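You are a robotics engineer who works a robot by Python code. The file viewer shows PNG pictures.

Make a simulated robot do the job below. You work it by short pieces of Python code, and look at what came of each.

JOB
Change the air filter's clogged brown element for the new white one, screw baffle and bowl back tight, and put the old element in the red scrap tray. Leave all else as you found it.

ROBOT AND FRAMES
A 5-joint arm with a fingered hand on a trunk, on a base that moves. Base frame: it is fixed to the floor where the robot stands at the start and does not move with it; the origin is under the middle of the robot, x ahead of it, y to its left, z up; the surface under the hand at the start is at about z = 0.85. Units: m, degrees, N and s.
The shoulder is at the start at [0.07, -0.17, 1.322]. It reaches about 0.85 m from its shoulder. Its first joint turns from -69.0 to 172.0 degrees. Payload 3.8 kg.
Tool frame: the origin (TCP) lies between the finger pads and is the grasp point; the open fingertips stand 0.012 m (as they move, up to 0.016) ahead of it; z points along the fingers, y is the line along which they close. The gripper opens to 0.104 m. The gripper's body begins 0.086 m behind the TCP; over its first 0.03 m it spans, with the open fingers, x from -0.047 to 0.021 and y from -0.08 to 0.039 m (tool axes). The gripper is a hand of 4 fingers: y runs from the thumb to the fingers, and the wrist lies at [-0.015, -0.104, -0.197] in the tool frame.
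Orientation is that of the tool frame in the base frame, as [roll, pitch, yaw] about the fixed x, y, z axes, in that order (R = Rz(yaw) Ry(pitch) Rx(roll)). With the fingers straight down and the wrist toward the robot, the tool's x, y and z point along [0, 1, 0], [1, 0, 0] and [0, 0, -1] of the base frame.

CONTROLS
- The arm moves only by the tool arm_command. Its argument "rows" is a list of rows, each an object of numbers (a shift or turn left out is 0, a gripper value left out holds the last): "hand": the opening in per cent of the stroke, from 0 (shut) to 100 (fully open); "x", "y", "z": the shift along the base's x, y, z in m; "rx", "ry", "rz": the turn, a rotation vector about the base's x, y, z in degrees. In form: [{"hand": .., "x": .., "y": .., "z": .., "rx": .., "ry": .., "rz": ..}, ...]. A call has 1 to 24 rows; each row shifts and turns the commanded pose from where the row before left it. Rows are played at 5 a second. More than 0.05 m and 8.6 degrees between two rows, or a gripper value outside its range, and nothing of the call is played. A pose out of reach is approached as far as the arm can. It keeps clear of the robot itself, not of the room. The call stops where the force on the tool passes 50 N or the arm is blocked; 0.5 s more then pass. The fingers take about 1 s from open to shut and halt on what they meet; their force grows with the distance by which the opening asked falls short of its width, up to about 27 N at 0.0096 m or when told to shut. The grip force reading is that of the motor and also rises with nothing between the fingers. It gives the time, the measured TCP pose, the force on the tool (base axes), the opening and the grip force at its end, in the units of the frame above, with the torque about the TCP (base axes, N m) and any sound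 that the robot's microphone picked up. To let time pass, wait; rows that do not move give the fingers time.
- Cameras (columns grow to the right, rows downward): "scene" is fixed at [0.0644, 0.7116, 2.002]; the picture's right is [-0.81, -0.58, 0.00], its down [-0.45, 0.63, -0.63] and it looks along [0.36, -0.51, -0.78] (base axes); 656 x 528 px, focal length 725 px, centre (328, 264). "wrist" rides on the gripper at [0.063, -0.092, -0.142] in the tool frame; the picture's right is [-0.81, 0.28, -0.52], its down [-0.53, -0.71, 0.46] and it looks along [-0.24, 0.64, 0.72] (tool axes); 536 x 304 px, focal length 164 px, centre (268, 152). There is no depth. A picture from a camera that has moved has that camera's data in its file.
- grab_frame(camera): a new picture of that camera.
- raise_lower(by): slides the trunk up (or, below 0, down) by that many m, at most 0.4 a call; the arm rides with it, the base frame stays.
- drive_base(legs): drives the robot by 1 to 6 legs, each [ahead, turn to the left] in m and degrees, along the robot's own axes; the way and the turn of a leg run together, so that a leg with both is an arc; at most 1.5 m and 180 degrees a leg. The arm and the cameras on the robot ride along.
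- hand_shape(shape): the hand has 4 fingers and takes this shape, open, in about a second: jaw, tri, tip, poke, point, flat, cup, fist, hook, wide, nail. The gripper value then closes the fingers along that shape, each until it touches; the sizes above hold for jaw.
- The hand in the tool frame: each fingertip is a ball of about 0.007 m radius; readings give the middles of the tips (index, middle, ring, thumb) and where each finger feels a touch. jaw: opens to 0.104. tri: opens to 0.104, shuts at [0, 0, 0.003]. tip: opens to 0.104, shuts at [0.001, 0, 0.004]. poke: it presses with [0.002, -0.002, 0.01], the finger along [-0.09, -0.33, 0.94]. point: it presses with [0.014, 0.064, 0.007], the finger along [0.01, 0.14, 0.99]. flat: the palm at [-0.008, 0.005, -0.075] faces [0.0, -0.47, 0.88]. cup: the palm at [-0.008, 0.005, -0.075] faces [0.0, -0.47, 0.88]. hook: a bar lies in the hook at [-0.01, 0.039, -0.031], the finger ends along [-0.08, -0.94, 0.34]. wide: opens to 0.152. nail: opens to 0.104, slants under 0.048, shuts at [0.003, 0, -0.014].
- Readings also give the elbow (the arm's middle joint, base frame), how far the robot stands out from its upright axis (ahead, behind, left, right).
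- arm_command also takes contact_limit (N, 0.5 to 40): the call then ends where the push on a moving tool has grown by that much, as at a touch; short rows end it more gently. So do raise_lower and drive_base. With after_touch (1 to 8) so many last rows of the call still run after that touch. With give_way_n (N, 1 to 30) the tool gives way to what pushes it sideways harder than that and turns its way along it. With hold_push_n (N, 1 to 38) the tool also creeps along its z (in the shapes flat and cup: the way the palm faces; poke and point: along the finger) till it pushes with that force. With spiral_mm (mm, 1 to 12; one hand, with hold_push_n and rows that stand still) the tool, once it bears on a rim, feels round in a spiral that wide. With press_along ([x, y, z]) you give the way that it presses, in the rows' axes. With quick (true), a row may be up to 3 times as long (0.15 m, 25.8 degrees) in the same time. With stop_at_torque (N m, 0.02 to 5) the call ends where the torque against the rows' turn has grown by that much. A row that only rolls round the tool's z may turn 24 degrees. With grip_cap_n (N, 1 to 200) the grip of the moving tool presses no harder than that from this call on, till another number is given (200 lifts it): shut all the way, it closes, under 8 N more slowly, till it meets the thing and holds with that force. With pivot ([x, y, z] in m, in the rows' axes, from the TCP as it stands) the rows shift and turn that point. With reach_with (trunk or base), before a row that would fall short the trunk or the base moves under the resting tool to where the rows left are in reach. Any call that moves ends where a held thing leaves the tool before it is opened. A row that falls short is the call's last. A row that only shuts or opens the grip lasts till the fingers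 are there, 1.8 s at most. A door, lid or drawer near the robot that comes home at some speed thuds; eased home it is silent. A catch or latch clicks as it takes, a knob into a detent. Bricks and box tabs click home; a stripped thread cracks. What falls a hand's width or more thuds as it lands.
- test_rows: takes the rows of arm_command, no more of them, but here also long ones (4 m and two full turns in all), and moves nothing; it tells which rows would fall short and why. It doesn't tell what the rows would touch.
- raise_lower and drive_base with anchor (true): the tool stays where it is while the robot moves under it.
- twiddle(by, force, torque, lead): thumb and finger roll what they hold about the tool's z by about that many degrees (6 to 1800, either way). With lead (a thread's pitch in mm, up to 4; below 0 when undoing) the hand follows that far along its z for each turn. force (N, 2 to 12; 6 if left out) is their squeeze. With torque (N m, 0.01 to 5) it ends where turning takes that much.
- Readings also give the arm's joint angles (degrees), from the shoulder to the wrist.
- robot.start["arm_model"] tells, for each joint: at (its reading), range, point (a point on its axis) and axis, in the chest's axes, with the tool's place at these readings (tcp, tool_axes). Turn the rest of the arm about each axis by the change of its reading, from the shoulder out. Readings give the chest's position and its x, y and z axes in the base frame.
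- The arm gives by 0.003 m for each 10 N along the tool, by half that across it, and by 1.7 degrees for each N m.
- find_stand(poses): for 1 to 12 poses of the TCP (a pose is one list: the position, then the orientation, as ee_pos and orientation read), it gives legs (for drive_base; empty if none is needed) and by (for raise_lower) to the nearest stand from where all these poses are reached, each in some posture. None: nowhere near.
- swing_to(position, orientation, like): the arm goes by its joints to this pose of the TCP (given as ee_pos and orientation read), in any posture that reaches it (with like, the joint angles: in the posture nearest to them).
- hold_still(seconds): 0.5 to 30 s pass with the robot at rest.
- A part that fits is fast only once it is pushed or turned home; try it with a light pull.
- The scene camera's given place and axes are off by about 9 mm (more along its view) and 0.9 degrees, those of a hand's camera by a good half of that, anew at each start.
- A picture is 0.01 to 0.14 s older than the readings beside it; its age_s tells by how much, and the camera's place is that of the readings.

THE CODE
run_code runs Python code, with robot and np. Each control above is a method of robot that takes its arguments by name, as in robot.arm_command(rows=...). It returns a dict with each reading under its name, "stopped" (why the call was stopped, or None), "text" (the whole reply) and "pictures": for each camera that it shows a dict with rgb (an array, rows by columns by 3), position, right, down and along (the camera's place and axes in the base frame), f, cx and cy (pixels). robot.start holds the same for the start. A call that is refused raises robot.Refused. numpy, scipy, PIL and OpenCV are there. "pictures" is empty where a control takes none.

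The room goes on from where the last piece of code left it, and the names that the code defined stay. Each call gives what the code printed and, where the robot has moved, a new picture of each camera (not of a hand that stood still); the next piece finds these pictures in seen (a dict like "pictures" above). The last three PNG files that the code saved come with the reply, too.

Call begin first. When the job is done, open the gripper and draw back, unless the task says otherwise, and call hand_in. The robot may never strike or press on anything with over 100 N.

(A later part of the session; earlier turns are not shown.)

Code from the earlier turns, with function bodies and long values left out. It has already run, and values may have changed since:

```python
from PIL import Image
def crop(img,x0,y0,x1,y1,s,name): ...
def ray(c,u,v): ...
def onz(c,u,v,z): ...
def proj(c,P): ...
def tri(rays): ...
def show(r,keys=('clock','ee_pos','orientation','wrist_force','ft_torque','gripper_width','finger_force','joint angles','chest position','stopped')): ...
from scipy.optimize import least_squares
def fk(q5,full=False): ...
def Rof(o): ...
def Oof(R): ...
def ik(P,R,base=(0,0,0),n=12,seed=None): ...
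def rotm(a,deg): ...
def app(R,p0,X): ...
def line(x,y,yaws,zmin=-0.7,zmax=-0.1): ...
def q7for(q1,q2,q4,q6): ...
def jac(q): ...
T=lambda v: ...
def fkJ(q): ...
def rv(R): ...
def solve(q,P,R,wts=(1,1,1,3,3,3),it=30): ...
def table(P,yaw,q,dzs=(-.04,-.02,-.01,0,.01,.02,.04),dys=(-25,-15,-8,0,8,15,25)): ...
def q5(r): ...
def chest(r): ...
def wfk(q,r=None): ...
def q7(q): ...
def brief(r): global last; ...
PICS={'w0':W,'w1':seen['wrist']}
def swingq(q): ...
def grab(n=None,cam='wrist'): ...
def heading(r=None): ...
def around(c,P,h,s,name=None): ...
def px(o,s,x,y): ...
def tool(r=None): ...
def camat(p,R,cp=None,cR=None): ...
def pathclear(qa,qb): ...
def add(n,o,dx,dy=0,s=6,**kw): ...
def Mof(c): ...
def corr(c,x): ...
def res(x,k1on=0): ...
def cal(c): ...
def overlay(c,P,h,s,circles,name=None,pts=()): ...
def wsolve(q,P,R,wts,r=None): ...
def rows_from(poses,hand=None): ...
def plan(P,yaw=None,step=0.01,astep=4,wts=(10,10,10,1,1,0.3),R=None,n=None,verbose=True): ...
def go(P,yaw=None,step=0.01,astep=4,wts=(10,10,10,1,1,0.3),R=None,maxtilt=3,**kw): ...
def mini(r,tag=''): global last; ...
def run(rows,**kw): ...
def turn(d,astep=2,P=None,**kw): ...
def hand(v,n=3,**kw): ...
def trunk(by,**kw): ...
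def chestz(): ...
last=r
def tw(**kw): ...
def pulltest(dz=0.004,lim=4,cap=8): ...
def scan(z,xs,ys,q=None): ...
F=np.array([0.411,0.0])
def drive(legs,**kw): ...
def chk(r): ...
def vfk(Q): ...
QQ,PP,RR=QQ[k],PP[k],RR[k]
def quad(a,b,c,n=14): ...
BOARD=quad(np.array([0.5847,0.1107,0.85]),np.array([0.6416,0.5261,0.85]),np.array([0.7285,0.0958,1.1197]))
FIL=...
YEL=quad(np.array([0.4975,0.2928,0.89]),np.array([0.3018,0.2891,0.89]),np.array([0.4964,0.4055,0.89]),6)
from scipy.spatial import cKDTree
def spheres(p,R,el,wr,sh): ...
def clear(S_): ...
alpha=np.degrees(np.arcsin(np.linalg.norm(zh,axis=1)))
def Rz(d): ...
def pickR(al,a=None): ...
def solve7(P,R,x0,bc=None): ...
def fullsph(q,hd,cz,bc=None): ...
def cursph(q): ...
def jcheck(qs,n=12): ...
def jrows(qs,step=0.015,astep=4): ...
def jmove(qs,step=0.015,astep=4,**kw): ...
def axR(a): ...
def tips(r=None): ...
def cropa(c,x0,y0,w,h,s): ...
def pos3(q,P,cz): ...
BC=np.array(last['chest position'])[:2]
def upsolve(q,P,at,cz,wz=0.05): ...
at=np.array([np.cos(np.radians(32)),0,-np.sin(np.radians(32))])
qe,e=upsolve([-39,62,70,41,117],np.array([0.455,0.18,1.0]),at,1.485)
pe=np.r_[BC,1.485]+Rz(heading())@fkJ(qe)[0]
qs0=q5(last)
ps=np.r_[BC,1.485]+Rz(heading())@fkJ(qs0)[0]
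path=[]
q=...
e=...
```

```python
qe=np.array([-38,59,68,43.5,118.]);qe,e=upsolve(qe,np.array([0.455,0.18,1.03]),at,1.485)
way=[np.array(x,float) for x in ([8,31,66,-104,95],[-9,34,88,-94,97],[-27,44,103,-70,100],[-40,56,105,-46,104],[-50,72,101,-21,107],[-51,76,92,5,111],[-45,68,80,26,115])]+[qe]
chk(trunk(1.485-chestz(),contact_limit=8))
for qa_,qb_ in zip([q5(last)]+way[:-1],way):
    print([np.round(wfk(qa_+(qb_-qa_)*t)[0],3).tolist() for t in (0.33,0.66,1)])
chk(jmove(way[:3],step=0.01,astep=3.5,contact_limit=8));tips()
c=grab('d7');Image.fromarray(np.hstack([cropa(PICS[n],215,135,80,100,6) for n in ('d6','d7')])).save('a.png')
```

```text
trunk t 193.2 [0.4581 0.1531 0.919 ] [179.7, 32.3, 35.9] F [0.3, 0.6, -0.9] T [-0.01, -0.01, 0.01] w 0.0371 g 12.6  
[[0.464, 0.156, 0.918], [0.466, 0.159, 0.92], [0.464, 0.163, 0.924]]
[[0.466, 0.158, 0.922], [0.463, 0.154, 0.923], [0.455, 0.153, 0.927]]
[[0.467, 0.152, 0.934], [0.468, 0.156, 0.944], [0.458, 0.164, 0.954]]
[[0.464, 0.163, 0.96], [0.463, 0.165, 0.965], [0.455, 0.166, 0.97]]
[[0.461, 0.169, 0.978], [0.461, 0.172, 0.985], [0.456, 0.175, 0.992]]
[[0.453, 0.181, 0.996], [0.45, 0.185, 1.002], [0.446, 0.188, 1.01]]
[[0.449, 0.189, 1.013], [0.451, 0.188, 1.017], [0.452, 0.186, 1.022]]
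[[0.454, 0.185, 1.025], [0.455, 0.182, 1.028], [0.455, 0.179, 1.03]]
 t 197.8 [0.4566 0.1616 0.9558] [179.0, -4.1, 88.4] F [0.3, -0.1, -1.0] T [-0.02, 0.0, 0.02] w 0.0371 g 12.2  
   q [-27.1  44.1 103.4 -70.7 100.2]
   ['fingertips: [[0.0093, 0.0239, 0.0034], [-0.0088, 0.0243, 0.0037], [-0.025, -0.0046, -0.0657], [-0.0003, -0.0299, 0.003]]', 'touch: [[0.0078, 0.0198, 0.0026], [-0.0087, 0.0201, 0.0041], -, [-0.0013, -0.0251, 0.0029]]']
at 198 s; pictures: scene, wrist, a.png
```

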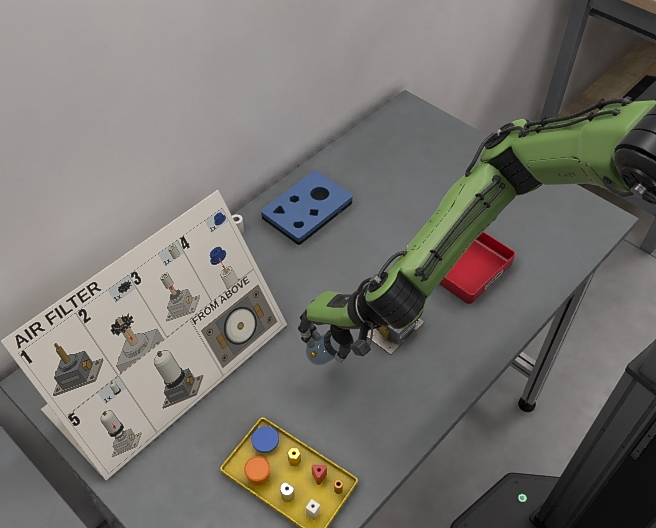

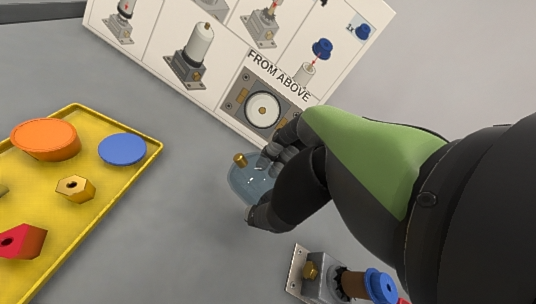

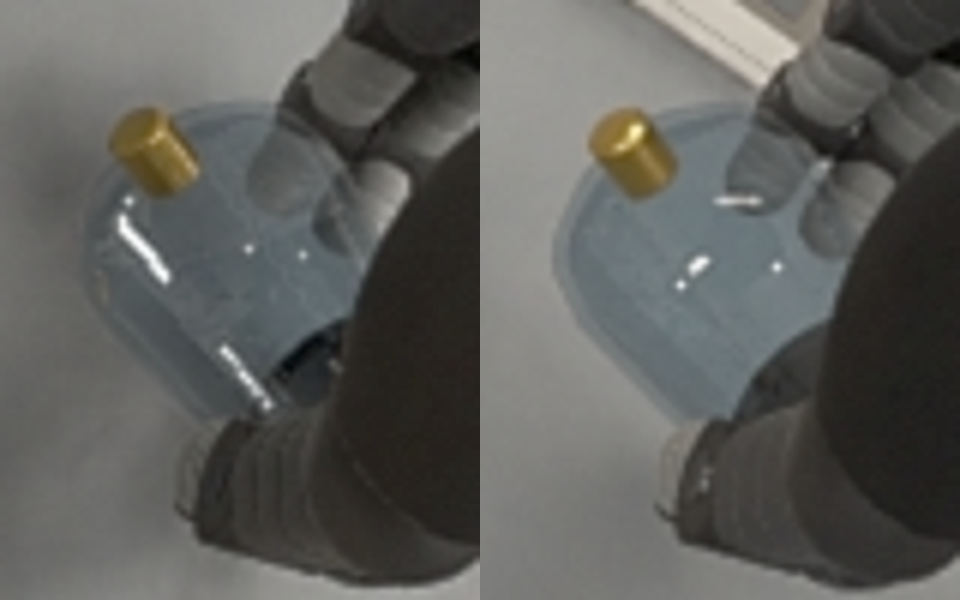

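```python
chk(jmove(way[3:],step=0.01,astep=3.5,contact_limit=8));tips()
chk(trunk(0.925-last['ee_pos'][2],contact_limit=4))
c=grab('d8');s_=grab('sd8','scene')
p,R=tool();Gc=p+R@np.array([0,-0.002,0.003]);an=R@at;print(an)
cs2=[(*(Gc-an*0.052),0.0255,axR(an)),(*Gc,0.022,axR(an)),(*(Gc+an*0.048),0.005,axR(an))]
Image.fromarray(np.hstack([overlay(x,Gc,50,7,cs2) for x in (c,s_)])).save('a.png')
Image.fromarray(np.hstack([around(cal(x),Gc,50,7) for x in (c,s_)])).save('b.png')
```

```text
t 205.2 [0.4539 0.1807 1.0275] [179.9, -57.9, 136.2] F [-0.2, 0.5, -0.4] T [-0.01, -0.01, -0.02] w 0.0366 g 12.1  
   q [-37.8  59.2  68.2  43.1 117.7]
   ['fingertips: [[0.0093, 0.0239, 0.0034], [-0.0088, 0.0243, 0.0037], [-0.025, -0.0046, -0.0657], [-0.0003, -0.0299, 0.003]]', 'touch: [[0.0086, 0.0196, 0.0028], [-0.0094, 0.0203, 0.004], -, [-0.0011, -0.0248, 0.0031]]']
trunk t 212.4 [0.454  0.1802 0.9266] [180.0, -57.9, 136.3] F [-0.1, 0.4, -0.2] T [0.01, -0.03, -0.02] w 0.0365 g 12.0  
[-0.0013  0.0012  1.    ]
None origin 211 137 scale 7
None origin 272 315 scale 7
at 212 s; pictures: scene, wrist, a.png, b.png
```

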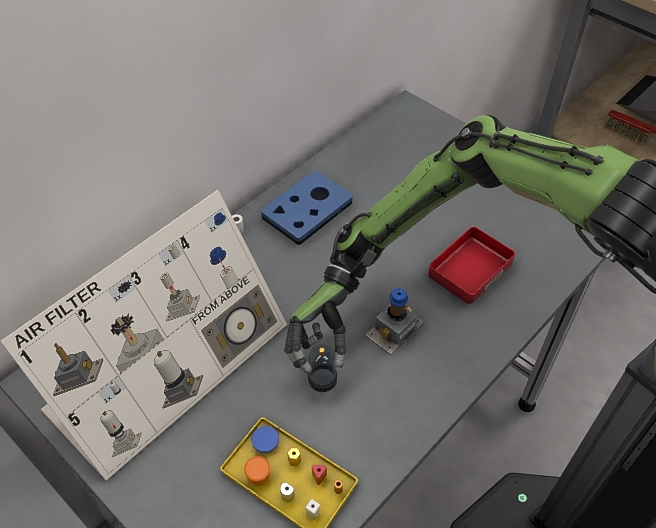

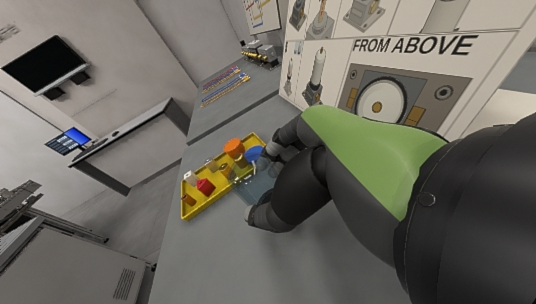

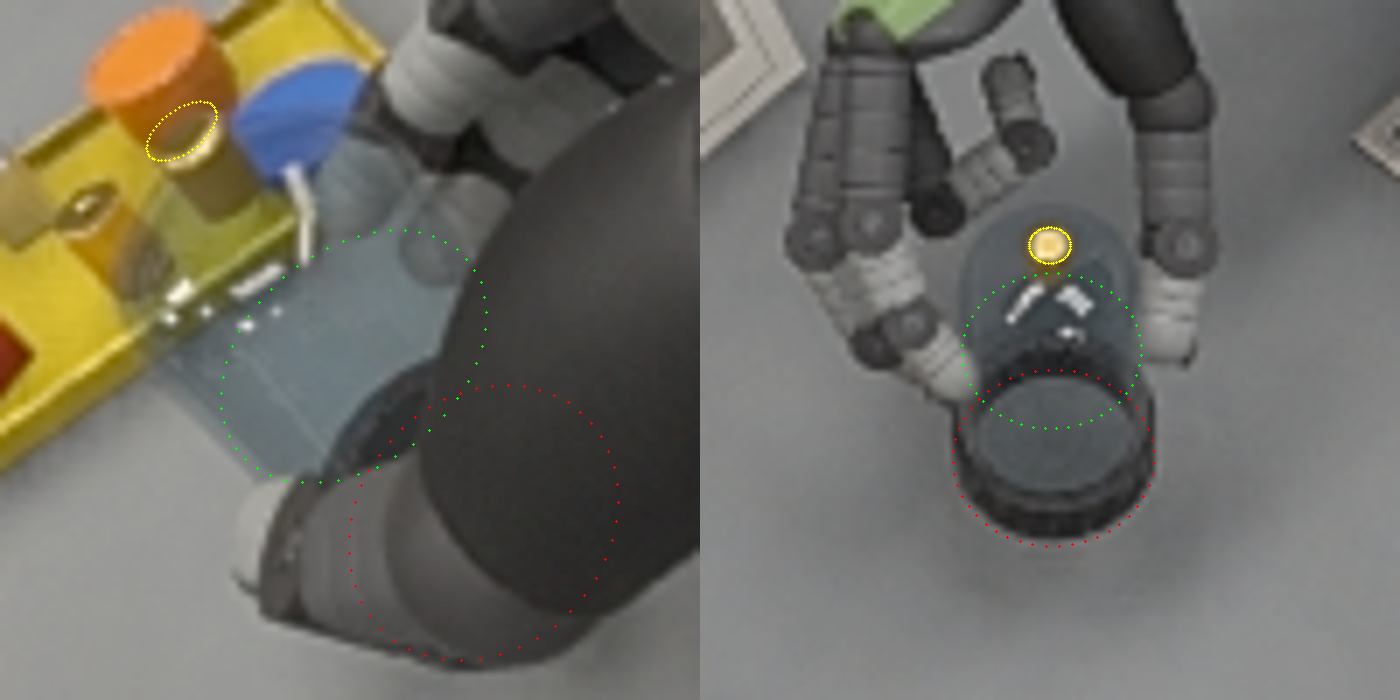

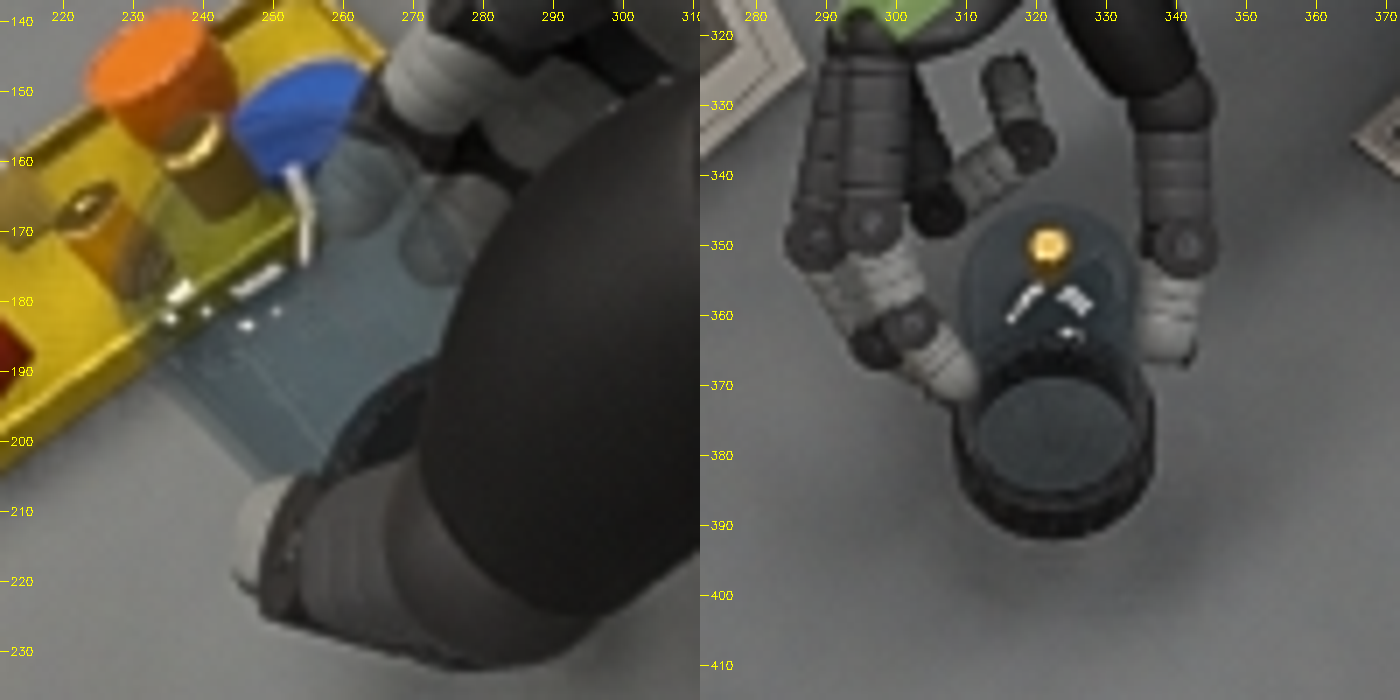

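```python
r=trunk(-0.032,contact_limit=2.5)
mini(robot.hold_still(seconds=0.5));tips()
assert r['stopped']
hand(0,3,grip_cap_n=3);tips()
hand(48,4);hand(58,3);tips()
c=grab('d9');s_=grab('sd9','scene')
p,R=tool();Gc=p+R@np.array([0,-0.002,0.003])
cs2=[(Gc[0],Gc[1],0.85,0.0255),(Gc[0],Gc[1],0.95,0.005)]
Image.fromarray(np.hstack([overlay(x,Gc,50,7,cs2) for x in (c,s_)])).save('a.png')
```

```text
trunk t 214.7 [0.455  0.1804 0.9014] [179.9, -58.0, 136.3] F [-0.6, 0.1, 1.5] T [0.02, -0.03, -0.03] w 0.0361 g 12.4 the force on the tool changed by as much as was asked; the commanded pose is now the measured one 
 t 215.2 [0.4551 0.1802 0.9014] [-180.0, -57.9, 136.3] F [-0.21, -0.08, 1.06] T [0.04, -0.02, 0.03] w 0.036 g 12.3  
   ['fingertips: [[0.0093, 0.0239, 0.0034], [-0.009, 0.025, 0.0037], [-0.025, -0.0046, -0.0657], [-0.0002, -0.0303, 0.004]]', 'touch: [[0.0078, 0.0194, 0.0027], [-0.0082, 0.0203, 0.005], -, [-0.0015, -0.0261, 0.0024]]']
hand t 216.8 [0.4553 0.1801 0.9013] [-180.0, -57.9, 136.3] F [-0.16, 0.0, 0.91] T [0.02, -0.03, -0.02] w 0.0378 g 3.1  
   ['fingertips: [[0.0093, 0.0239, 0.0034], [-0.008, 0.0253, 0.0042], [-0.0249, -0.0052, -0.0619], [0.0001, -0.0307, 0.0029]]', 'touch: [[0.0081, 0.019, 0.0026], [-0.0089, 0.0198, 0.0052], -, [-0.0003, -0.025, 0.0025]]']
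hand t 218.4 [0.4549 0.1793 0.9033] [-179.7, -57.9, 136.1] F [-0.05, -0.01, 0.27] T [0.0, 0.01, 0.01] w 0.0491 g 0.0  
hand t 219.4 [0.4549 0.1794 0.9033] [-179.7, -57.9, 136.1] F [-0.05, 0.42, 0.06] T [0.01, -0.01, 0.0] w 0.0608 g 0.0  
   ['fingertips: [[0.0086, 0.0366, 0.0038], [-0.0071, 0.0374, 0.004], [-0.024, -0.0069, -0.0557], [-0.0002, -0.0378, 0.003]]']
at 219 s; pictures: scene, wrist, a.png
```

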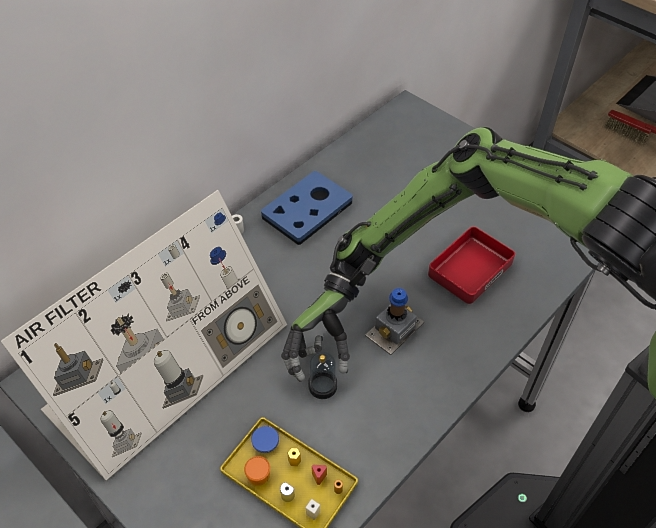

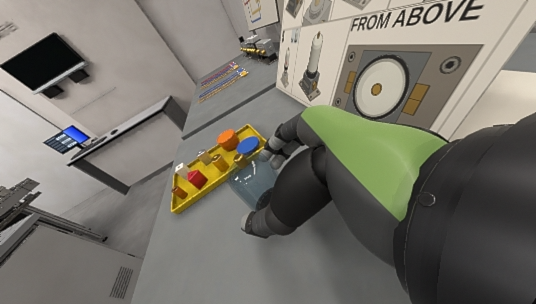

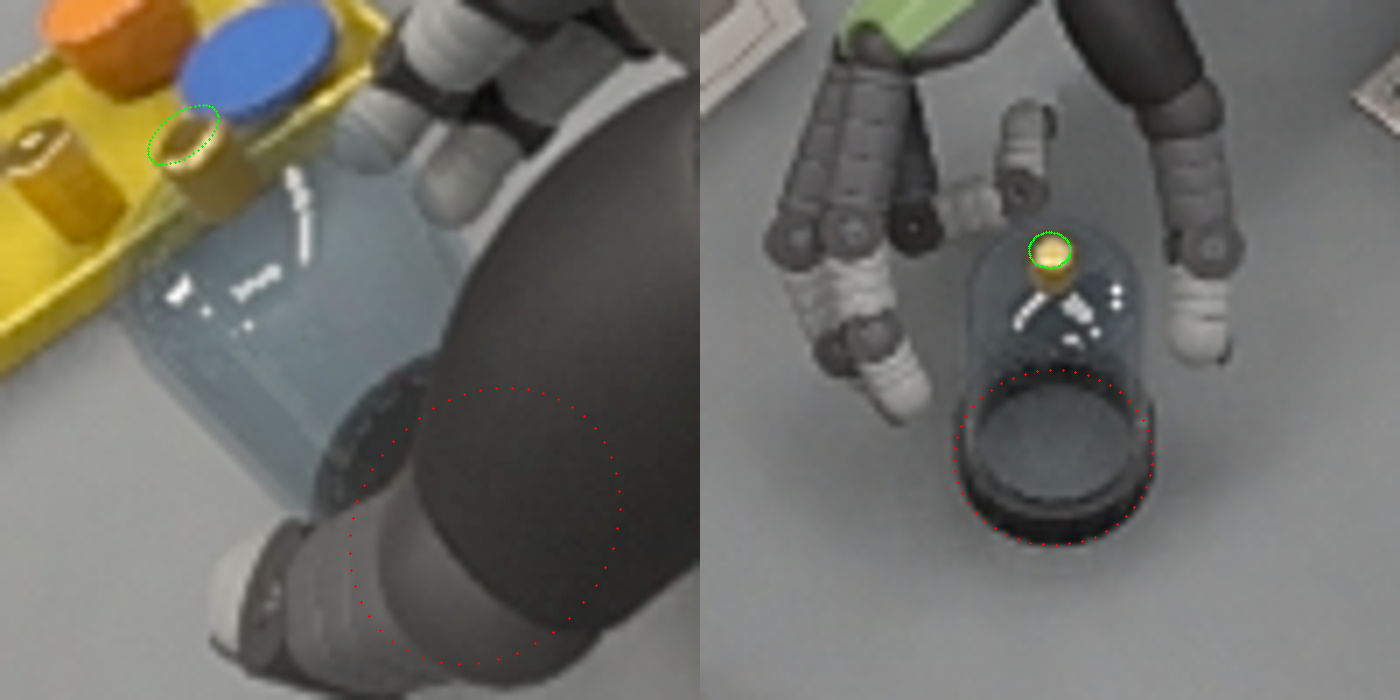

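```python
BOWL=Gc[:2].copy();print(BOWL)
chk(trunk(0.065,contact_limit=1.5))
chk(trunk(1.485-chestz()))
BOWLPTS=np.array([[BOWL[0]+r_*np.cos(t),BOWL[1]+r_*np.sin(t),z] for z,r_ in ((0.86,.026),(0.9,.022),(0.935,.022),(0.95,.005)) for t in np.linspace(0,6.28,12)])
OB=cKDTree(np.vstack([BOARD,FIL,YEL,BOWLPTS]))
qtop=np.array([-52,73,126.8,-58,101.5])
jcheck([q5(last),qtop])
```

```text
[0.4517 0.1797]
trunk t 223.9 [0.456  0.1795 0.9678] [-179.9, -57.9, 136.3] F [0.2, 0.5, 0.2] T [0.01, 0.03, -0.03] w 0.0608 g 0.0  
trunk t 225.2 [0.4546 0.1792 1.029 ] [-179.8, -58.0, 136.1] F [-0.5, 0.0, -0.1] T [-0.06, 0.04, 0.0] w 0.0608 g 0.1  
clear [0.078 0.068 0.061 0.058 0.058 0.061 0.067 0.065 0.063 0.065 0.07  0.081] 
  z [1.03 1.02 1.01 1.01 1.   1.   1.   1.   1.01 1.01 1.02 1.04] 
  x [0.45 0.45 0.45 0.44 0.44 0.43 0.42 0.42 0.41 0.4  0.39 0.38] 
  y [0.18 0.19 0.2  0.21 0.21 0.21 0.21 0.21 0.2  0.19 0.18 0.17]
at 225 s; pictures: scene, wrist
```

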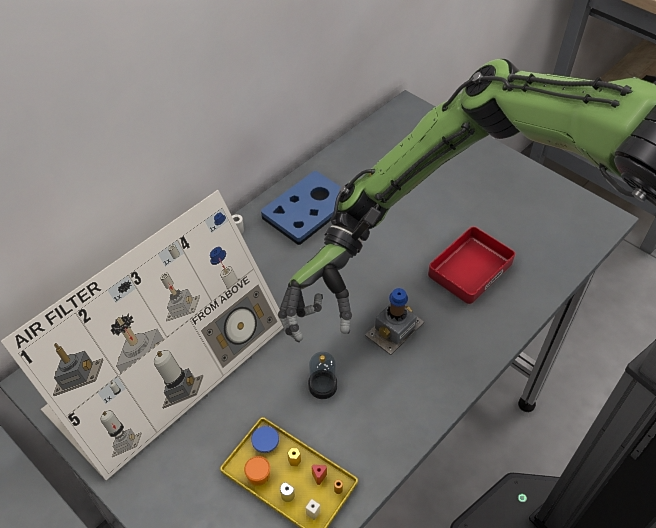

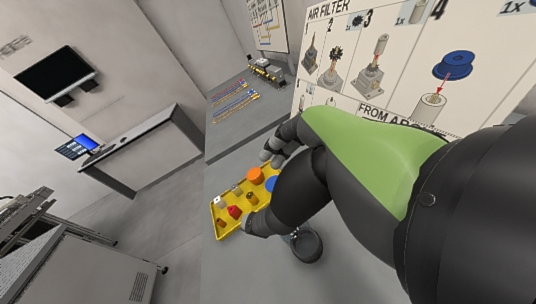

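```python
chk(jmove([np.array([-46,67,100,-5,110.]),qtop],step=0.02,astep=6))
grab('e0')
H0=54.4
chk(drive([[0,H0-heading()]]))
go([*F,1.0],111)
c=grab('e1');s_=grab('se1','scene')
cs2=[(*F,0.963,0.0125),(*F,0.948,0.0165),(*F,0.912,0.012),(*F,0.893,0.02)]
Image.fromarray(np.hstack([overlay(x,[*F,0.935],35,10,cs2) for x in (c,s_)])).save('a.png')
Image.fromarray(np.hstack([overlay(PICS['e0'],[*F,0.935],44,8,cs2),overlay(PICS['e0'],[*BOWL,0.9],44,8,[(*BOWL,0.85,0.0255),(*BOWL,0.95,0.005)])])).save('b.png')
```

```text
t 228.2 [0.3803 0.1672 1.0372] [-179.9, 0.0, 128.9] F [-0.2, -0.7, 0.0] T [-0.01, 0.02, 0.01] w 0.0608 g 0.0  
   q [-52.1  73.1 127.  -58.3 101.5]
drive t 229.8 [0.4088 0.0011 1.0362] [-179.9, -0.1, 109.0] F [-0.8, 0.6, -0.4] T [0.03, -0.03, 0.02] w 0.0608 g 0.1  
   base [-0.084, 0.0007, 1.4848] 54.4
plan n 4 q [-45.   58.2 120.1 -53.1  83.7] end err [ 0.  -0.   0.   0.1  0.2 -0.1] worst [0.  0.  0.  0.1 0.3 0.3]
 t 231.0 [ 0.4129 -0.001   0.9996] [179.8, -0.3, 111.1] F [0.0, 0.3, -0.4] T [0.0, -0.02, -0.01] w 0.0608 g 0.1
at 231 s; pictures: scene, wrist, a.png, b.png
```

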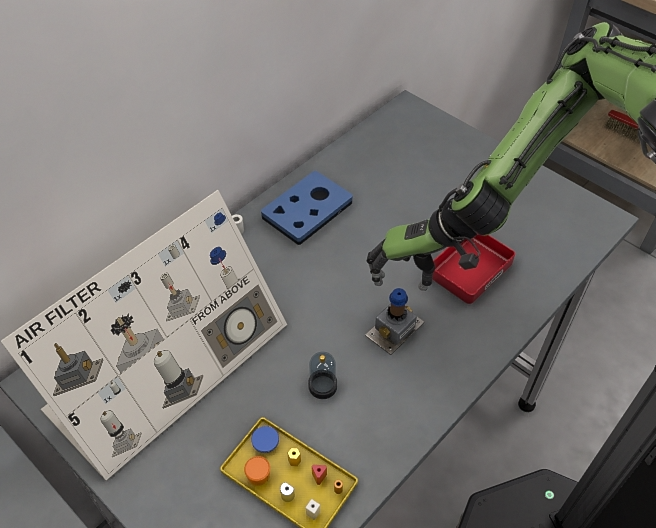

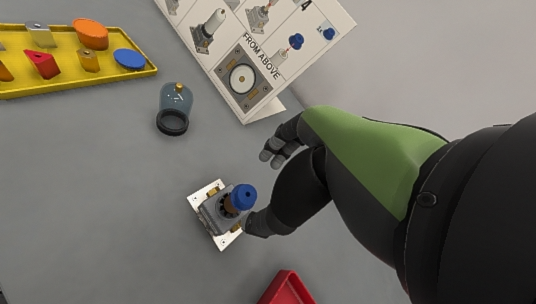

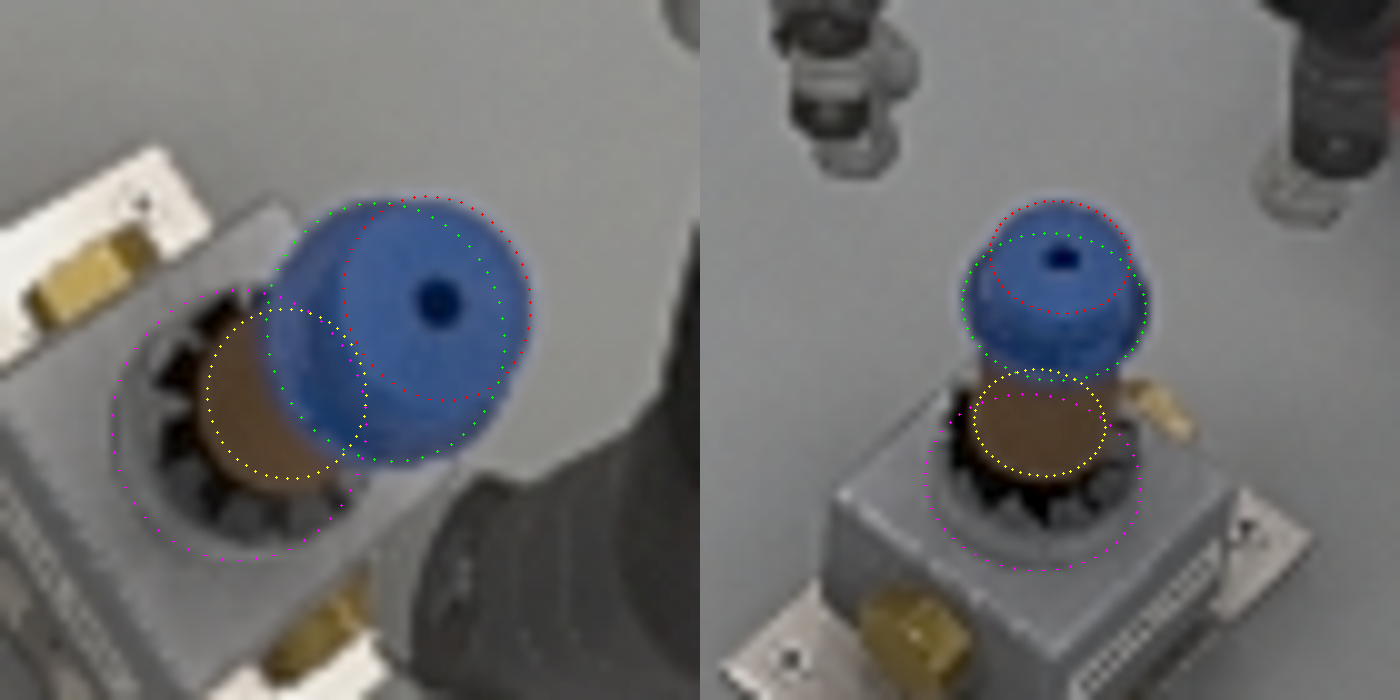

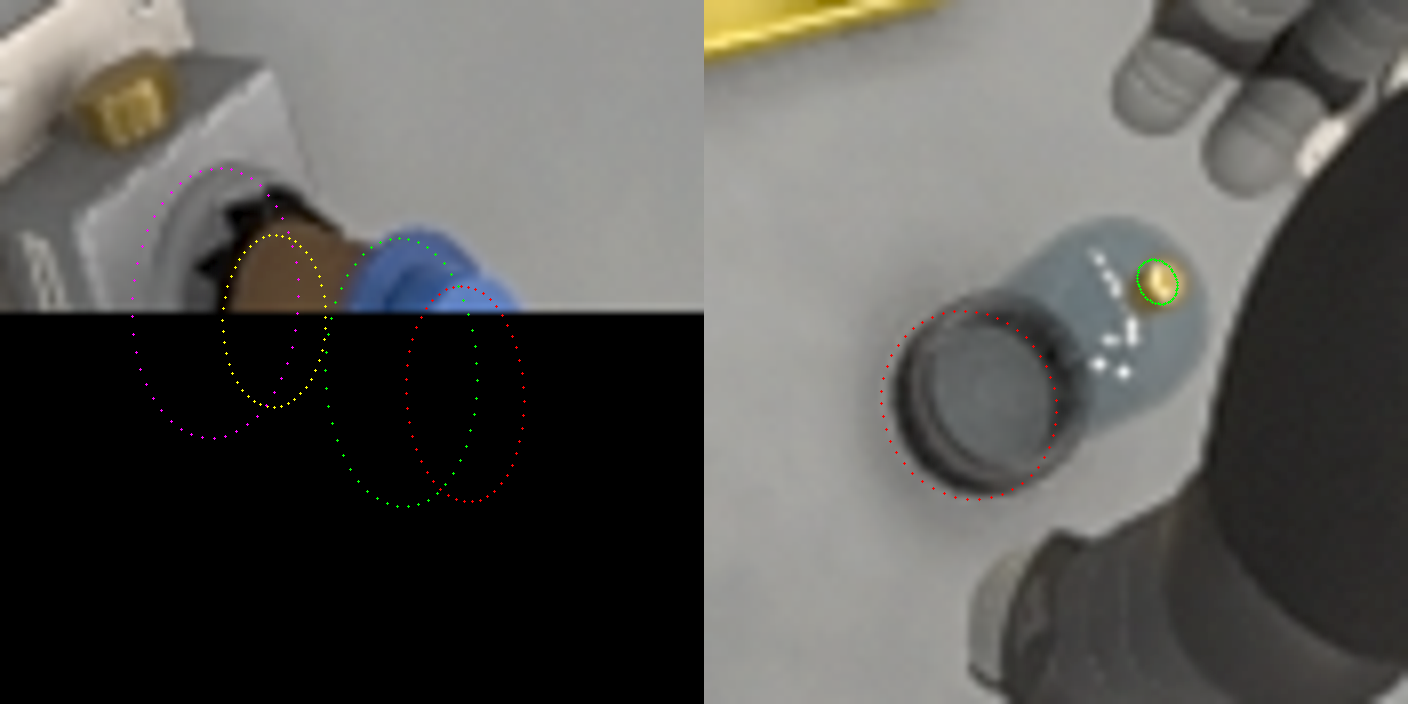

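```python
def circ3(r=None):
    r=r or last;t=np.array(r['fingertips'])[[0,1,3]];p,R=tool(r)
    A=np.c_[2*t[:,:2],np.ones(3)];s=np.linalg.solve(A,(t[:,:2]**2).sum(1));rad=np.sqrt(s[2]+s[0]**2+s[1]**2)
    c=np.r_[s[:2],t[:,2].mean()];print('   centre tool',c,'world',p+R@c,'r',round(rad-0.007,4));return p+R@c
hand(48)
go([*F,0.989],104)
chk(trunk(-0.027,contact_limit=3))
go([*F,0.9615],100)
hand(0,4,grip_cap_n=4);tips();circ3()
c=grab('e2');s_=grab('se2','scene')
Image.fromarray(np.hstack([overlay(x,[*F,0.945],35,10,cs2) for x in (c,s_)])).save('a.png')
```

```text
hand t 232.0 [ 0.4133 -0.0009  0.9997] [179.8, -0.3, 111.1] F [-0.05, 0.08, 0.1] T [0.01, 0.01, 0.0] w 0.0494 g 0.0  
plan n 2 q [-40.4  51.  119.3 -59.1  81. ] end err [-0.   0.  -0.  -0.2 -0.2 -0.2] worst [0.  0.  0.  0.2 0.2 0.2]
 t 232.9 [0.4095 0.0004 0.9894] [-179.8, 0.2, 104.3] F [0.3, -0.4, 0.0] T [-0.02, -0.01, 0.02] w 0.0494 g 0.1  
trunk t 235.2 [0.4104 0.0002 0.9624] [-179.8, 0.2, 104.3] F [-0.1, -0.3, 0.2] T [0.0, -0.03, 0.01] w 0.0494 g 0.0  
plan n 2 q [-39.   49.2 119.3 -62.4  82.1] end err [-0.   0.  -0.  -0.3 -0.3 -0.3] worst [0.  0.  0.  0.3 0.3 0.3]
 t 236.0 [ 0.4103 -0.0018  0.9617] [-179.5, 0.2, 100.4] F [-0.8, 0.2, -0.1] T [0.03, 0.01, 0.0] w 0.0494 g 0.0  
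hand t 238.4 [0.411  0.0007 0.9615] [-179.6, 0.2, 100.4] F [1.03, 0.19, 1.1] T [0.03, -0.07, -0.01] w 0.0205 g 3.8  
   ['fingertips: [[0.0093, 0.0164, 0.0042], [-0.0085, 0.018, 0.0042], [-0.0243, -0.0064, -0.0616], [0.0002, -0.0187, 0.0034]]', 'touch: [[0.007, 0.0128, 0.0058], [-0.0047, 0.0161, 0.0112], -, [-0.0009, -0.0125, 0.0033]]']
   centre tool [-0.0011  0.0004  0.0039] world [ 0.4115 -0.0003  0.9576] r 0.0121
at 238 s; pictures: scene, wrist, a.png
```

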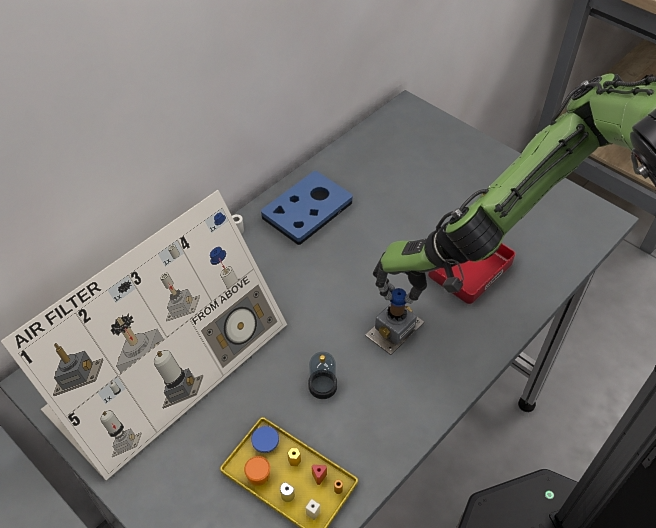

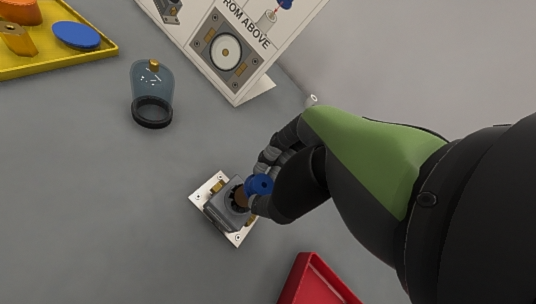

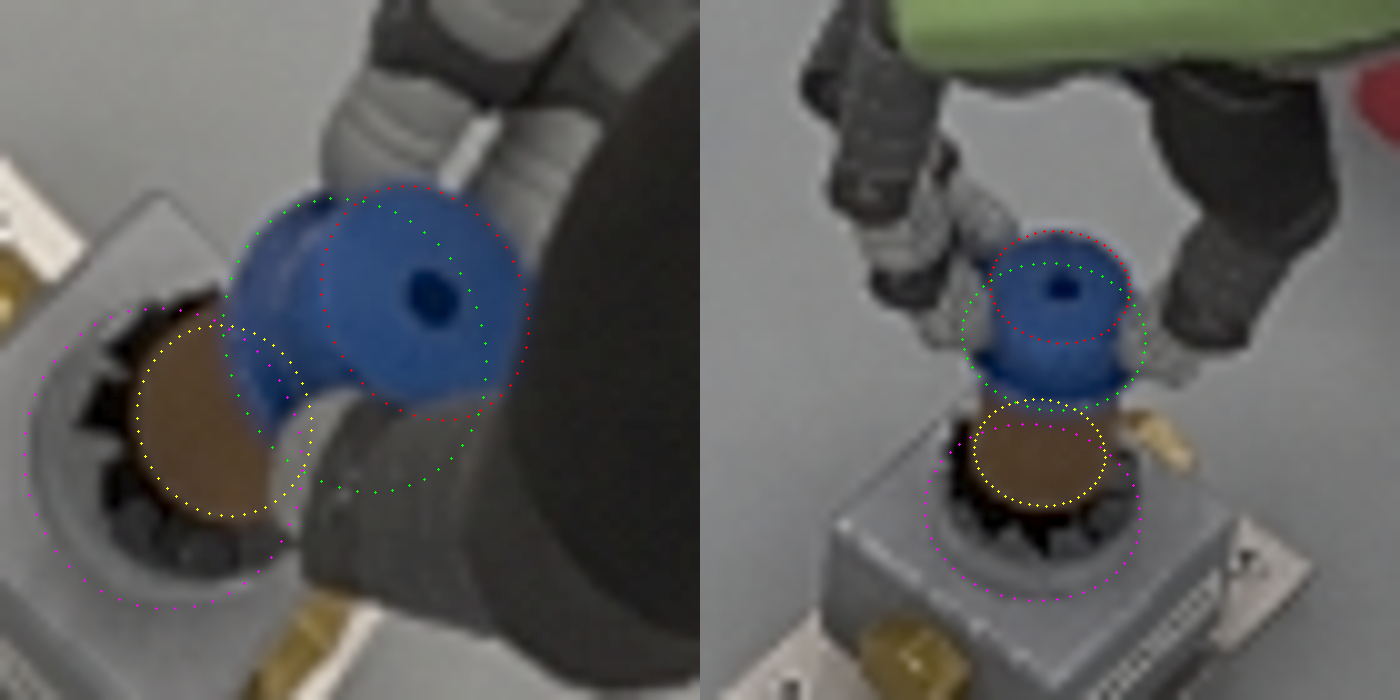

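```python
hand(0,3,grip_cap_n=18);tips()
Pg=np.array([*F,0.9618])
for k in range(7):
    r=turn(4,P=Pg,stop_at_torque=0.6)
    if r['stopped']: break
tips()
```

```text
hand t 239.7 [0.4112 0.0006 0.9617] [-179.6, 0.1, 100.4] F [0.49, 1.17, 0.77] T [0.05, -0.09, -0.01] w 0.0183 g 18.1  
   ['fingertips: [[0.0092, 0.0142, 0.004], [-0.0085, 0.018, 0.0042], [-0.0245, -0.0042, -0.0663], [0.0005, -0.0173, 0.0027]]', 'touch: [[0.0076, 0.0114, 0.0052], [-0.0047, 0.0151, 0.0109], -, [0.0003, -0.0129, 0.0032]]']
 t 240.6 [ 0.4115 -0.0012  0.9637] [-179.8, 0.0, 104.2] F [0.6, 2.2, 1.7] T [0.02, -0.12, -0.14] w 0.0176 g 18.0  
 t 241.4 [ 0.4115 -0.0015  0.9635] [179.9, -0.3, 108.0] F [3.0, -3.7, 9.9] T [0.02, -0.17, -0.25] w 0.0176 g 17.6  
 t 242.4 [ 0.411  -0.0001  0.9613] [179.6, 0.6, 111.5] F [4.7, -5.4, 13.0] T [0.0, -0.21, -0.3] w 0.0189 g 18.0  
 t 243.4 [0.4121 0.0009 0.9613] [179.4, 0.1, 115.4] F [8.1, -8.3, 14.0] T [0.08, -0.27, -0.34] w 0.0189 g 18.5  
 t 244.3 [0.412  0.0007 0.9612] [179.3, -0.2, 119.7] F [8.4, -10.1, 15.0] T [0.1, -0.27, -0.23] w 0.0193 g 18.1  
 t 245.1 [ 0.4124 -0.0014  0.9619] [179.4, -0.1, 123.5] F [10.7, -8.9, 15.8] T [0.15, -0.26, -0.28] w 0.0193 g 17.9  
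 t 246.2 [ 0.4123 -0.0011  0.9617] [179.0, 0.4, 127.4] F [13.6, -12.6, 18.8] T [0.12, -0.33, -0.32] w 0.0194 g 18.2  
   ['fingertips: [[0.0077, 0.0143, 0.0028], [-0.0112, 0.0163, 0.0042], [-0.0245, -0.0042, -0.0663], [0.0006, -0.0179, 0.0031]]', 'touch: [[0.0065, 0.014, 0.0076], [-0.0069, 0.0139, 0.0109], -, [0.0009, -0.0129, 0.0037]]']
at 246 s; pictures: scene, wrist
```

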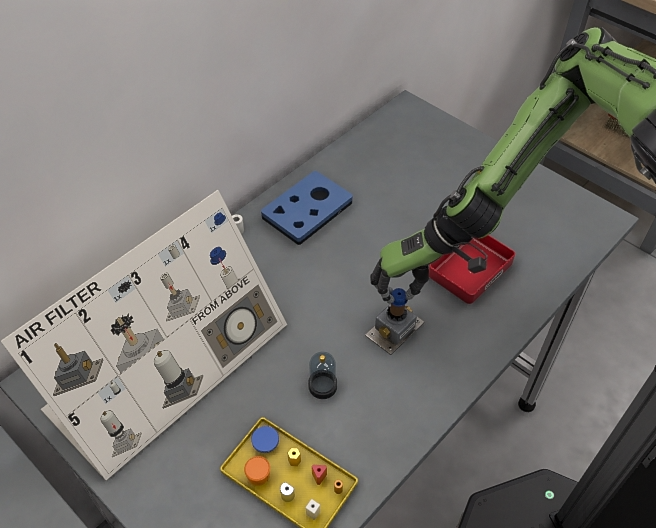

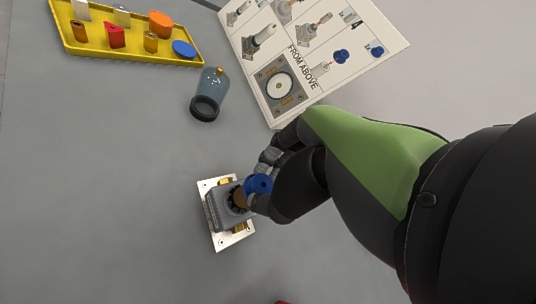

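```python
def shift(d=(0,0,0),dyaw=0,n=None,astep=2,step=0.002,wz=3,**kw):
    p,R=tool();n=n or max(1,int(np.ceil(max(np.linalg.norm(d)/step,abs(dyaw)/astep))))
    q=q5(last);pm,Rm=wfk(q);poses=[(pm,Rm)];yw=Oof(Rm)[2]
    for k in range(1,n+1):
        t=k/n;q,e=wsolve(q,pm+np.array(d)*t,Rof([180,0,yw+dyaw*t]),(10,10,10,1,1,wz));poses.append(wfk(q))
    return run(rows_from(poses)+[{}]*kw.pop('rest',0),**kw)
def meanF():
    r=robot.hold_still(seconds=0.6);mini(r,'hold');return np.array(r.get('mean force',r['wrist_force']))
def unload(n=2,tol=1.5,axes=(1,1,1)):
    for k in range(n):
        f=meanF()*axes
        if np.linalg.norm(f)<tol:break
        d=f*[0.00013,0.00013,0.00025]
        mini(robot.arm_command(rows=[dict(x=float(d[0]/2),y=float(d[1]/2),z=float(d[2]/2))]*2),'unload')
unload(3);meanF();tips()
```

```text
hold t 246.8 [ 0.4123 -0.0011  0.9617] [179.0, 0.4, 127.4] F [13.81, -12.54, 19.23] T [0.15, -0.28, -0.33] w 0.0194 g 17.9  
unload t 247.3 [ 0.4124 -0.0015  0.9622] [179.6, 0.2, 127.6] F [5.6, -6.5, 3.0] T [0.05, -0.19, -0.16] w 0.0189 g 18.1  
hold t 247.9 [ 0.4122 -0.0017  0.9623] [179.6, 0.1, 127.8] F [7.22, -5.87, 2.77] T [0.03, -0.19, -0.19] w 0.0191 g 18.4  
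unload t 248.4 [ 0.4123 -0.0018  0.9624] [179.6, 0.1, 127.8] F [4.9, -4.7, 0.0] T [0.05, -0.13, -0.17] w 0.019 g 18.0  
hold t 249.0 [ 0.4123 -0.0019  0.9624] [179.6, 0.1, 127.8] F [6.25, -4.9, 1.02] T [0.04, -0.16, -0.18] w 0.0188 g 18.2  
unload t 249.5 [ 0.4123 -0.0004  0.9609] [179.7, -0.1, 127.8] F [4.0, -2.0, -0.8] T [0.05, -0.13, -0.13] w 0.0188 g 18.0  
hold t 250.1 [ 0.4124 -0.0004  0.9609] [179.7, -0.1, 127.8] F [5.08, -3.01, 0.05] T [0.05, -0.16, -0.14] w 0.0187 g 17.7  
   ['fingertips: [[0.0098, 0.0167, 0.0041], [-0.0101, 0.0163, 0.004], [-0.0245, -0.0042, -0.0663], [0.0021, -0.0164, 0.0036]]', 'touch: [[0.0067, 0.0133, 0.007], [-0.0061, 0.0143, 0.0116], -, [0.002, -0.0116, 0.0023]]']
at 250 s; pictures: scene, wrist
```

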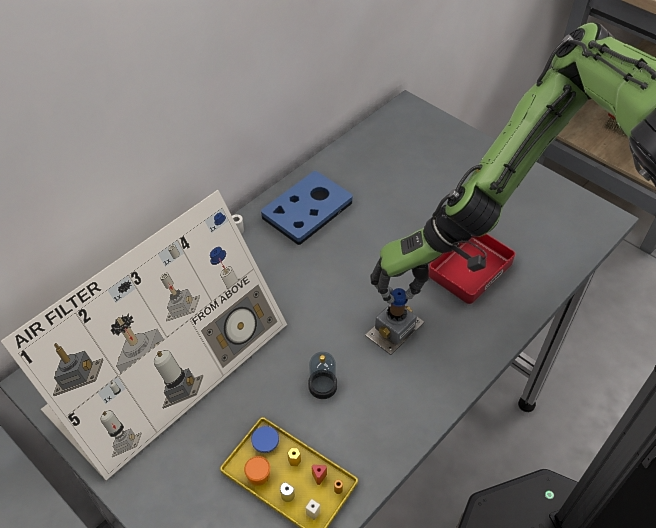

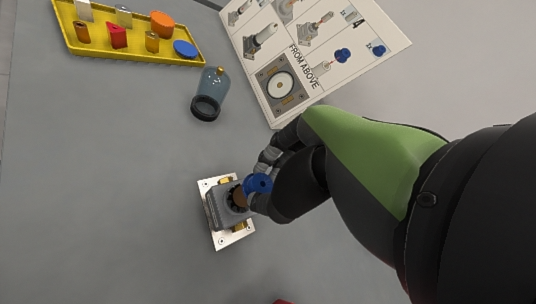

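```python
hand(36)
go([*F,0.9632],101)
print(wfk(q5(last))[0])
hand(0,4,grip_cap_n=5);tips();circ3()
hand(0,3,grip_cap_n=18);tips()
for k in range(6):
    r=shift(dyaw=4,stop_at_torque=0.6,rest=2)
    if r['stopped'] or np.linalg.norm(r['wrist_force'])>12: break
tips()
```

```text
hand t 253.1 [ 0.4131 -0.0004  0.9629] [179.5, -0.3, 128.1] F [-0.21, -0.4, 0.38] T [0.02, 0.0, -0.01] w 0.038 g 0.0  
plan n 7 q [-39.3  50.  119.3 -61.7  82.3] end err [-0.   0.  -0.  -0.1 -0.1 -0.1] worst [0.  0.  0.  0.1 0.2 0.1]
 t 254.9 [ 0.407  -0.0003  0.9652] [-179.5, -0.4, 101.2] F [-0.8, 0.1, 0.2] T [0.0, 0.03, -0.03] w 0.038 g 0.0  
[0.4091 0.0001 0.9664]
hand t 257.1 [ 0.4083 -0.0001  0.9646] [-179.5, -0.3, 101.2] F [0.36, -0.11, 0.02] T [-0.01, 0.0, -0.04] w 0.0232 g 4.6  
   ['fingertips: [[0.009, 0.0194, 0.0037], [-0.009, 0.0206, 0.0043], [-0.025, -0.006, -0.0628], [0.0003, -0.0142, 0.0015]]', 'touch: [[0.0065, 0.0139, 0.0048], [-0.0061, 0.015, 0.0037], -, [-0.001, -0.0091, 0.0018]]']
   centre tool [-0.0011  0.0041  0.0032] world [ 0.4125 -0.0003  0.9614] r 0.0113
hand t 257.8 [ 0.4082 -0.0002  0.9646] [-179.5, -0.4, 101.2] F [-0.41, -0.29, -0.24] T [0.01, 0.0, -0.02] w 0.0205 g 17.8  
   ['fingertips: [[0.0083, 0.0175, 0.0044], [-0.0085, 0.019, 0.0032], [-0.025, -0.0039, -0.0652], [0.0002, -0.014, 0.002]]', 'touch: [[0.006, 0.0141, 0.004], [-0.0072, 0.0147, 0.003], -, [-0.0012, -0.009, 0.0019]]']
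 t 258.9 [ 0.4082 -0.0005  0.9649] [-179.6, 0.2, 105.1] F [0.03, 0.69, -0.18] T [0.04, -0.04, -0.11] w 0.0205 g 18.3  
 t 260.2 [ 0.4082 -0.0006  0.9649] [-179.9, 0.1, 109.0] F [0.11, -0.68, 0.06] T [0.03, 0.0, -0.14] w 0.0204 g 18.2  
 t 261.2 [0.4073 0.0008 0.964 ] [-179.9, 0.1, 113.0] F [1.02, -1.02, -0.01] T [0.0, -0.02, -0.15] w 0.0204 g 17.9  
 t 262.3 [0.4074 0.0008 0.9641] [179.9, -0.1, 117.0] F [-0.02, -2.14, 0.02] T [0.01, -0.01, -0.15] w 0.0194 g 19.1  
 t 263.2 [0.4076 0.0003 0.9642] [-179.9, 0.2, 120.5] F [1.8, -3.89, -0.18] T [0.0, -0.02, -0.2] w 0.019 g 18.2  
 t 264.1 [ 0.4071 -0.0018  0.9656] [179.9, -0.2, 124.7] F [2.6, -5.1, 0.01] T [-0.01, -0.04, -0.2] w 0.0191 g 17.5  
   ['fingertips: [[0.0083, 0.0181, 0.004], [-0.0098, 0.0178, 0.0031], [-0.025, -0.0039, -0.0652], [0.0001, -0.0133, 0.0025]]', 'touch: [[0.0068, 0.0142, 0.0041], [-0.0071, 0.0148, 0.0046], -, [0.0007, -0.0079, 0.0027]]']
at 264 s; pictures: scene, wrist
```

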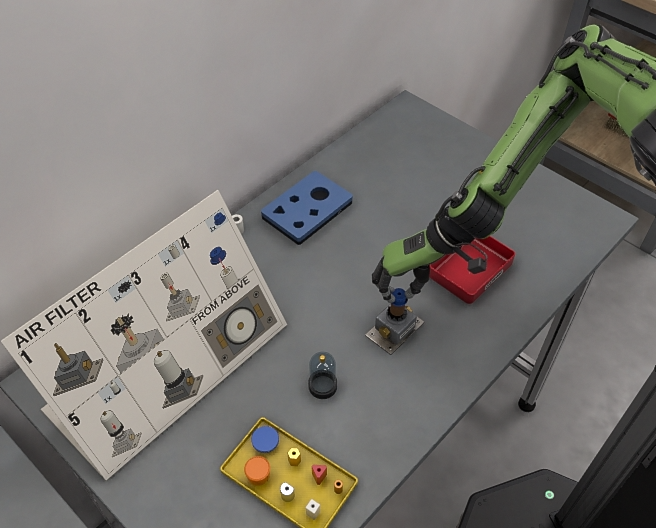

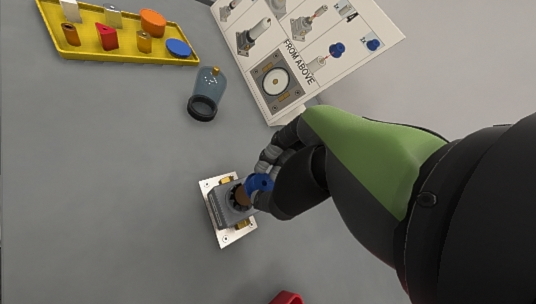

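```python
def center(P,yaw=None,tol=0.0012,n=3):
    for k in range(n):
        p,R=tool();d=np.array(P)-p
        dy=0 if yaw is None else yaw-last['orientation'][2]
        if np.linalg.norm(d)<tol and abs(dy)<1.5: break
        shift(d*(1 if np.linalg.norm(d)>0.003 else 0.75),dy,step=0.006,astep=4,wz=1)
hand(36)
center([*F,0.9635],101)
hand(0,4,grip_cap_n=5);tips();circ3()
hand(0,3,grip_cap_n=27);tips()
for k in range(6):
    r=shift(dyaw=4,stop_at_torque=0.6,rest=2)
    if r['stopped'] or np.linalg.norm(r['wrist_force'])>12: break
tips()
```

```text
hand t 267.1 [ 0.4079 -0.0004  0.9642] [179.9, 0.1, 125.0] F [0.13, -0.89, 0.3] T [-0.06, -0.03, -0.01] w 0.0376 g 0.1  
 t 268.9 [0.4097 0.0008 0.9647] [-179.7, -0.4, 101.4] F [0.2, 0.1, -0.8] T [0.0, 0.01, 0.0] w 0.0376 g 0.0  
 t 269.5 [ 0.4111 -0.0007  0.9651] [-179.8, 0.2, 100.9] F [0.0, -0.5, 0.0] T [-0.03, 0.0, -0.02] w 0.0376 g 0.1  
 t 270.0 [ 0.411  -0.0007  0.9619] [-179.6, 0.1, 100.8] F [-0.1, -0.1, -0.4] T [0.02, 0.0, 0.0] w 0.0376 g 0.1  
hand t 271.9 [0.4103 0.0006 0.9634] [-179.7, 0.1, 100.9] F [0.24, -0.45, 0.26] T [0.0, 0.0, -0.04] w 0.0204 g 4.2  
   ['fingertips: [[0.0084, 0.0159, 0.0041], [-0.0092, 0.0185, 0.0038], [-0.0255, -0.0062, -0.0622], [-0.0003, -0.0194, 0.0031]]', 'touch: [[0.0063, 0.0111, 0.0058], [-0.0035, 0.0154, 0.0114], -, [-0.0006, -0.0129, 0.0037]]']
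   centre tool [-0.0029 -0.      0.0037] world [ 0.4108 -0.0023  0.9597] r 0.0126
hand t 273.0 [0.4108 0.0005 0.9635] [-179.8, 0.1, 100.9] F [-1.12, -0.05, 0.22] T [-0.02, -0.13, -0.08] w 0.0164 g 27.6  
   ['fingertips: [[0.0089, 0.0139, 0.0044], [-0.0082, 0.017, 0.0043], [-0.0254, -0.0051, -0.0657], [0.0013, -0.0181, 0.0035]]', 'touch: [[0.0068, 0.0112, 0.005], [-0.0042, 0.0149, 0.0121], -, [0.0001, -0.0135, 0.0032]]']
 t 274.0 [ 0.4125 -0.0002  0.9617] [-180.0, 0.2, 104.8] F [-1.94, -2.43, -0.28] T [-0.04, -0.09, -0.18] w 0.0164 g 26.7  
 t 275.0 [ 0.4125 -0.0004  0.9618] [179.9, 0.2, 108.3] F [-1.5, -2.38, 0.06] T [-0.11, -0.12, -0.28] w 0.0166 g 27.1  
 t 275.8 [ 0.4128 -0.0005  0.9616] [179.7, -0.1, 112.5] F [-1.06, -3.31, -0.05] T [-0.06, -0.1, -0.29] w 0.0163 g 26.8  
 t 276.7 [ 0.4145 -0.0015  0.9625] [179.7, -0.1, 116.2] F [1.36, -6.09, 0.62] T [-0.05, -0.11, -0.27] w 0.0156 g 26.8  
 t 277.8 [ 0.4131 -0.0021  0.9621] [179.6, 0.1, 120.3] F [3.58, -6.34, 0.59] T [-0.03, -0.08, -0.27] w 0.0156 g 27.6  
 t 278.7 [ 0.4156 -0.0025  0.9606] [179.6, -0.2, 124.3] F [4.86, -7.35, 2.59] T [-0.02, -0.09, -0.26] w 0.0157 g 26.8  
   ['fingertips: [[0.0099, 0.0152, 0.0048], [-0.0088, 0.0153, 0.0037], [-0.0259, -0.0036, -0.0659], [0.0001, -0.0184, 0.0032]]', 'touch: [[0.0096, 0.0119, 0.0045], [-0.0048, 0.0132, 0.0107], -, [0.0012, -0.013, 0.003]]']
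at 279 s; pictures: scene, wrist
```

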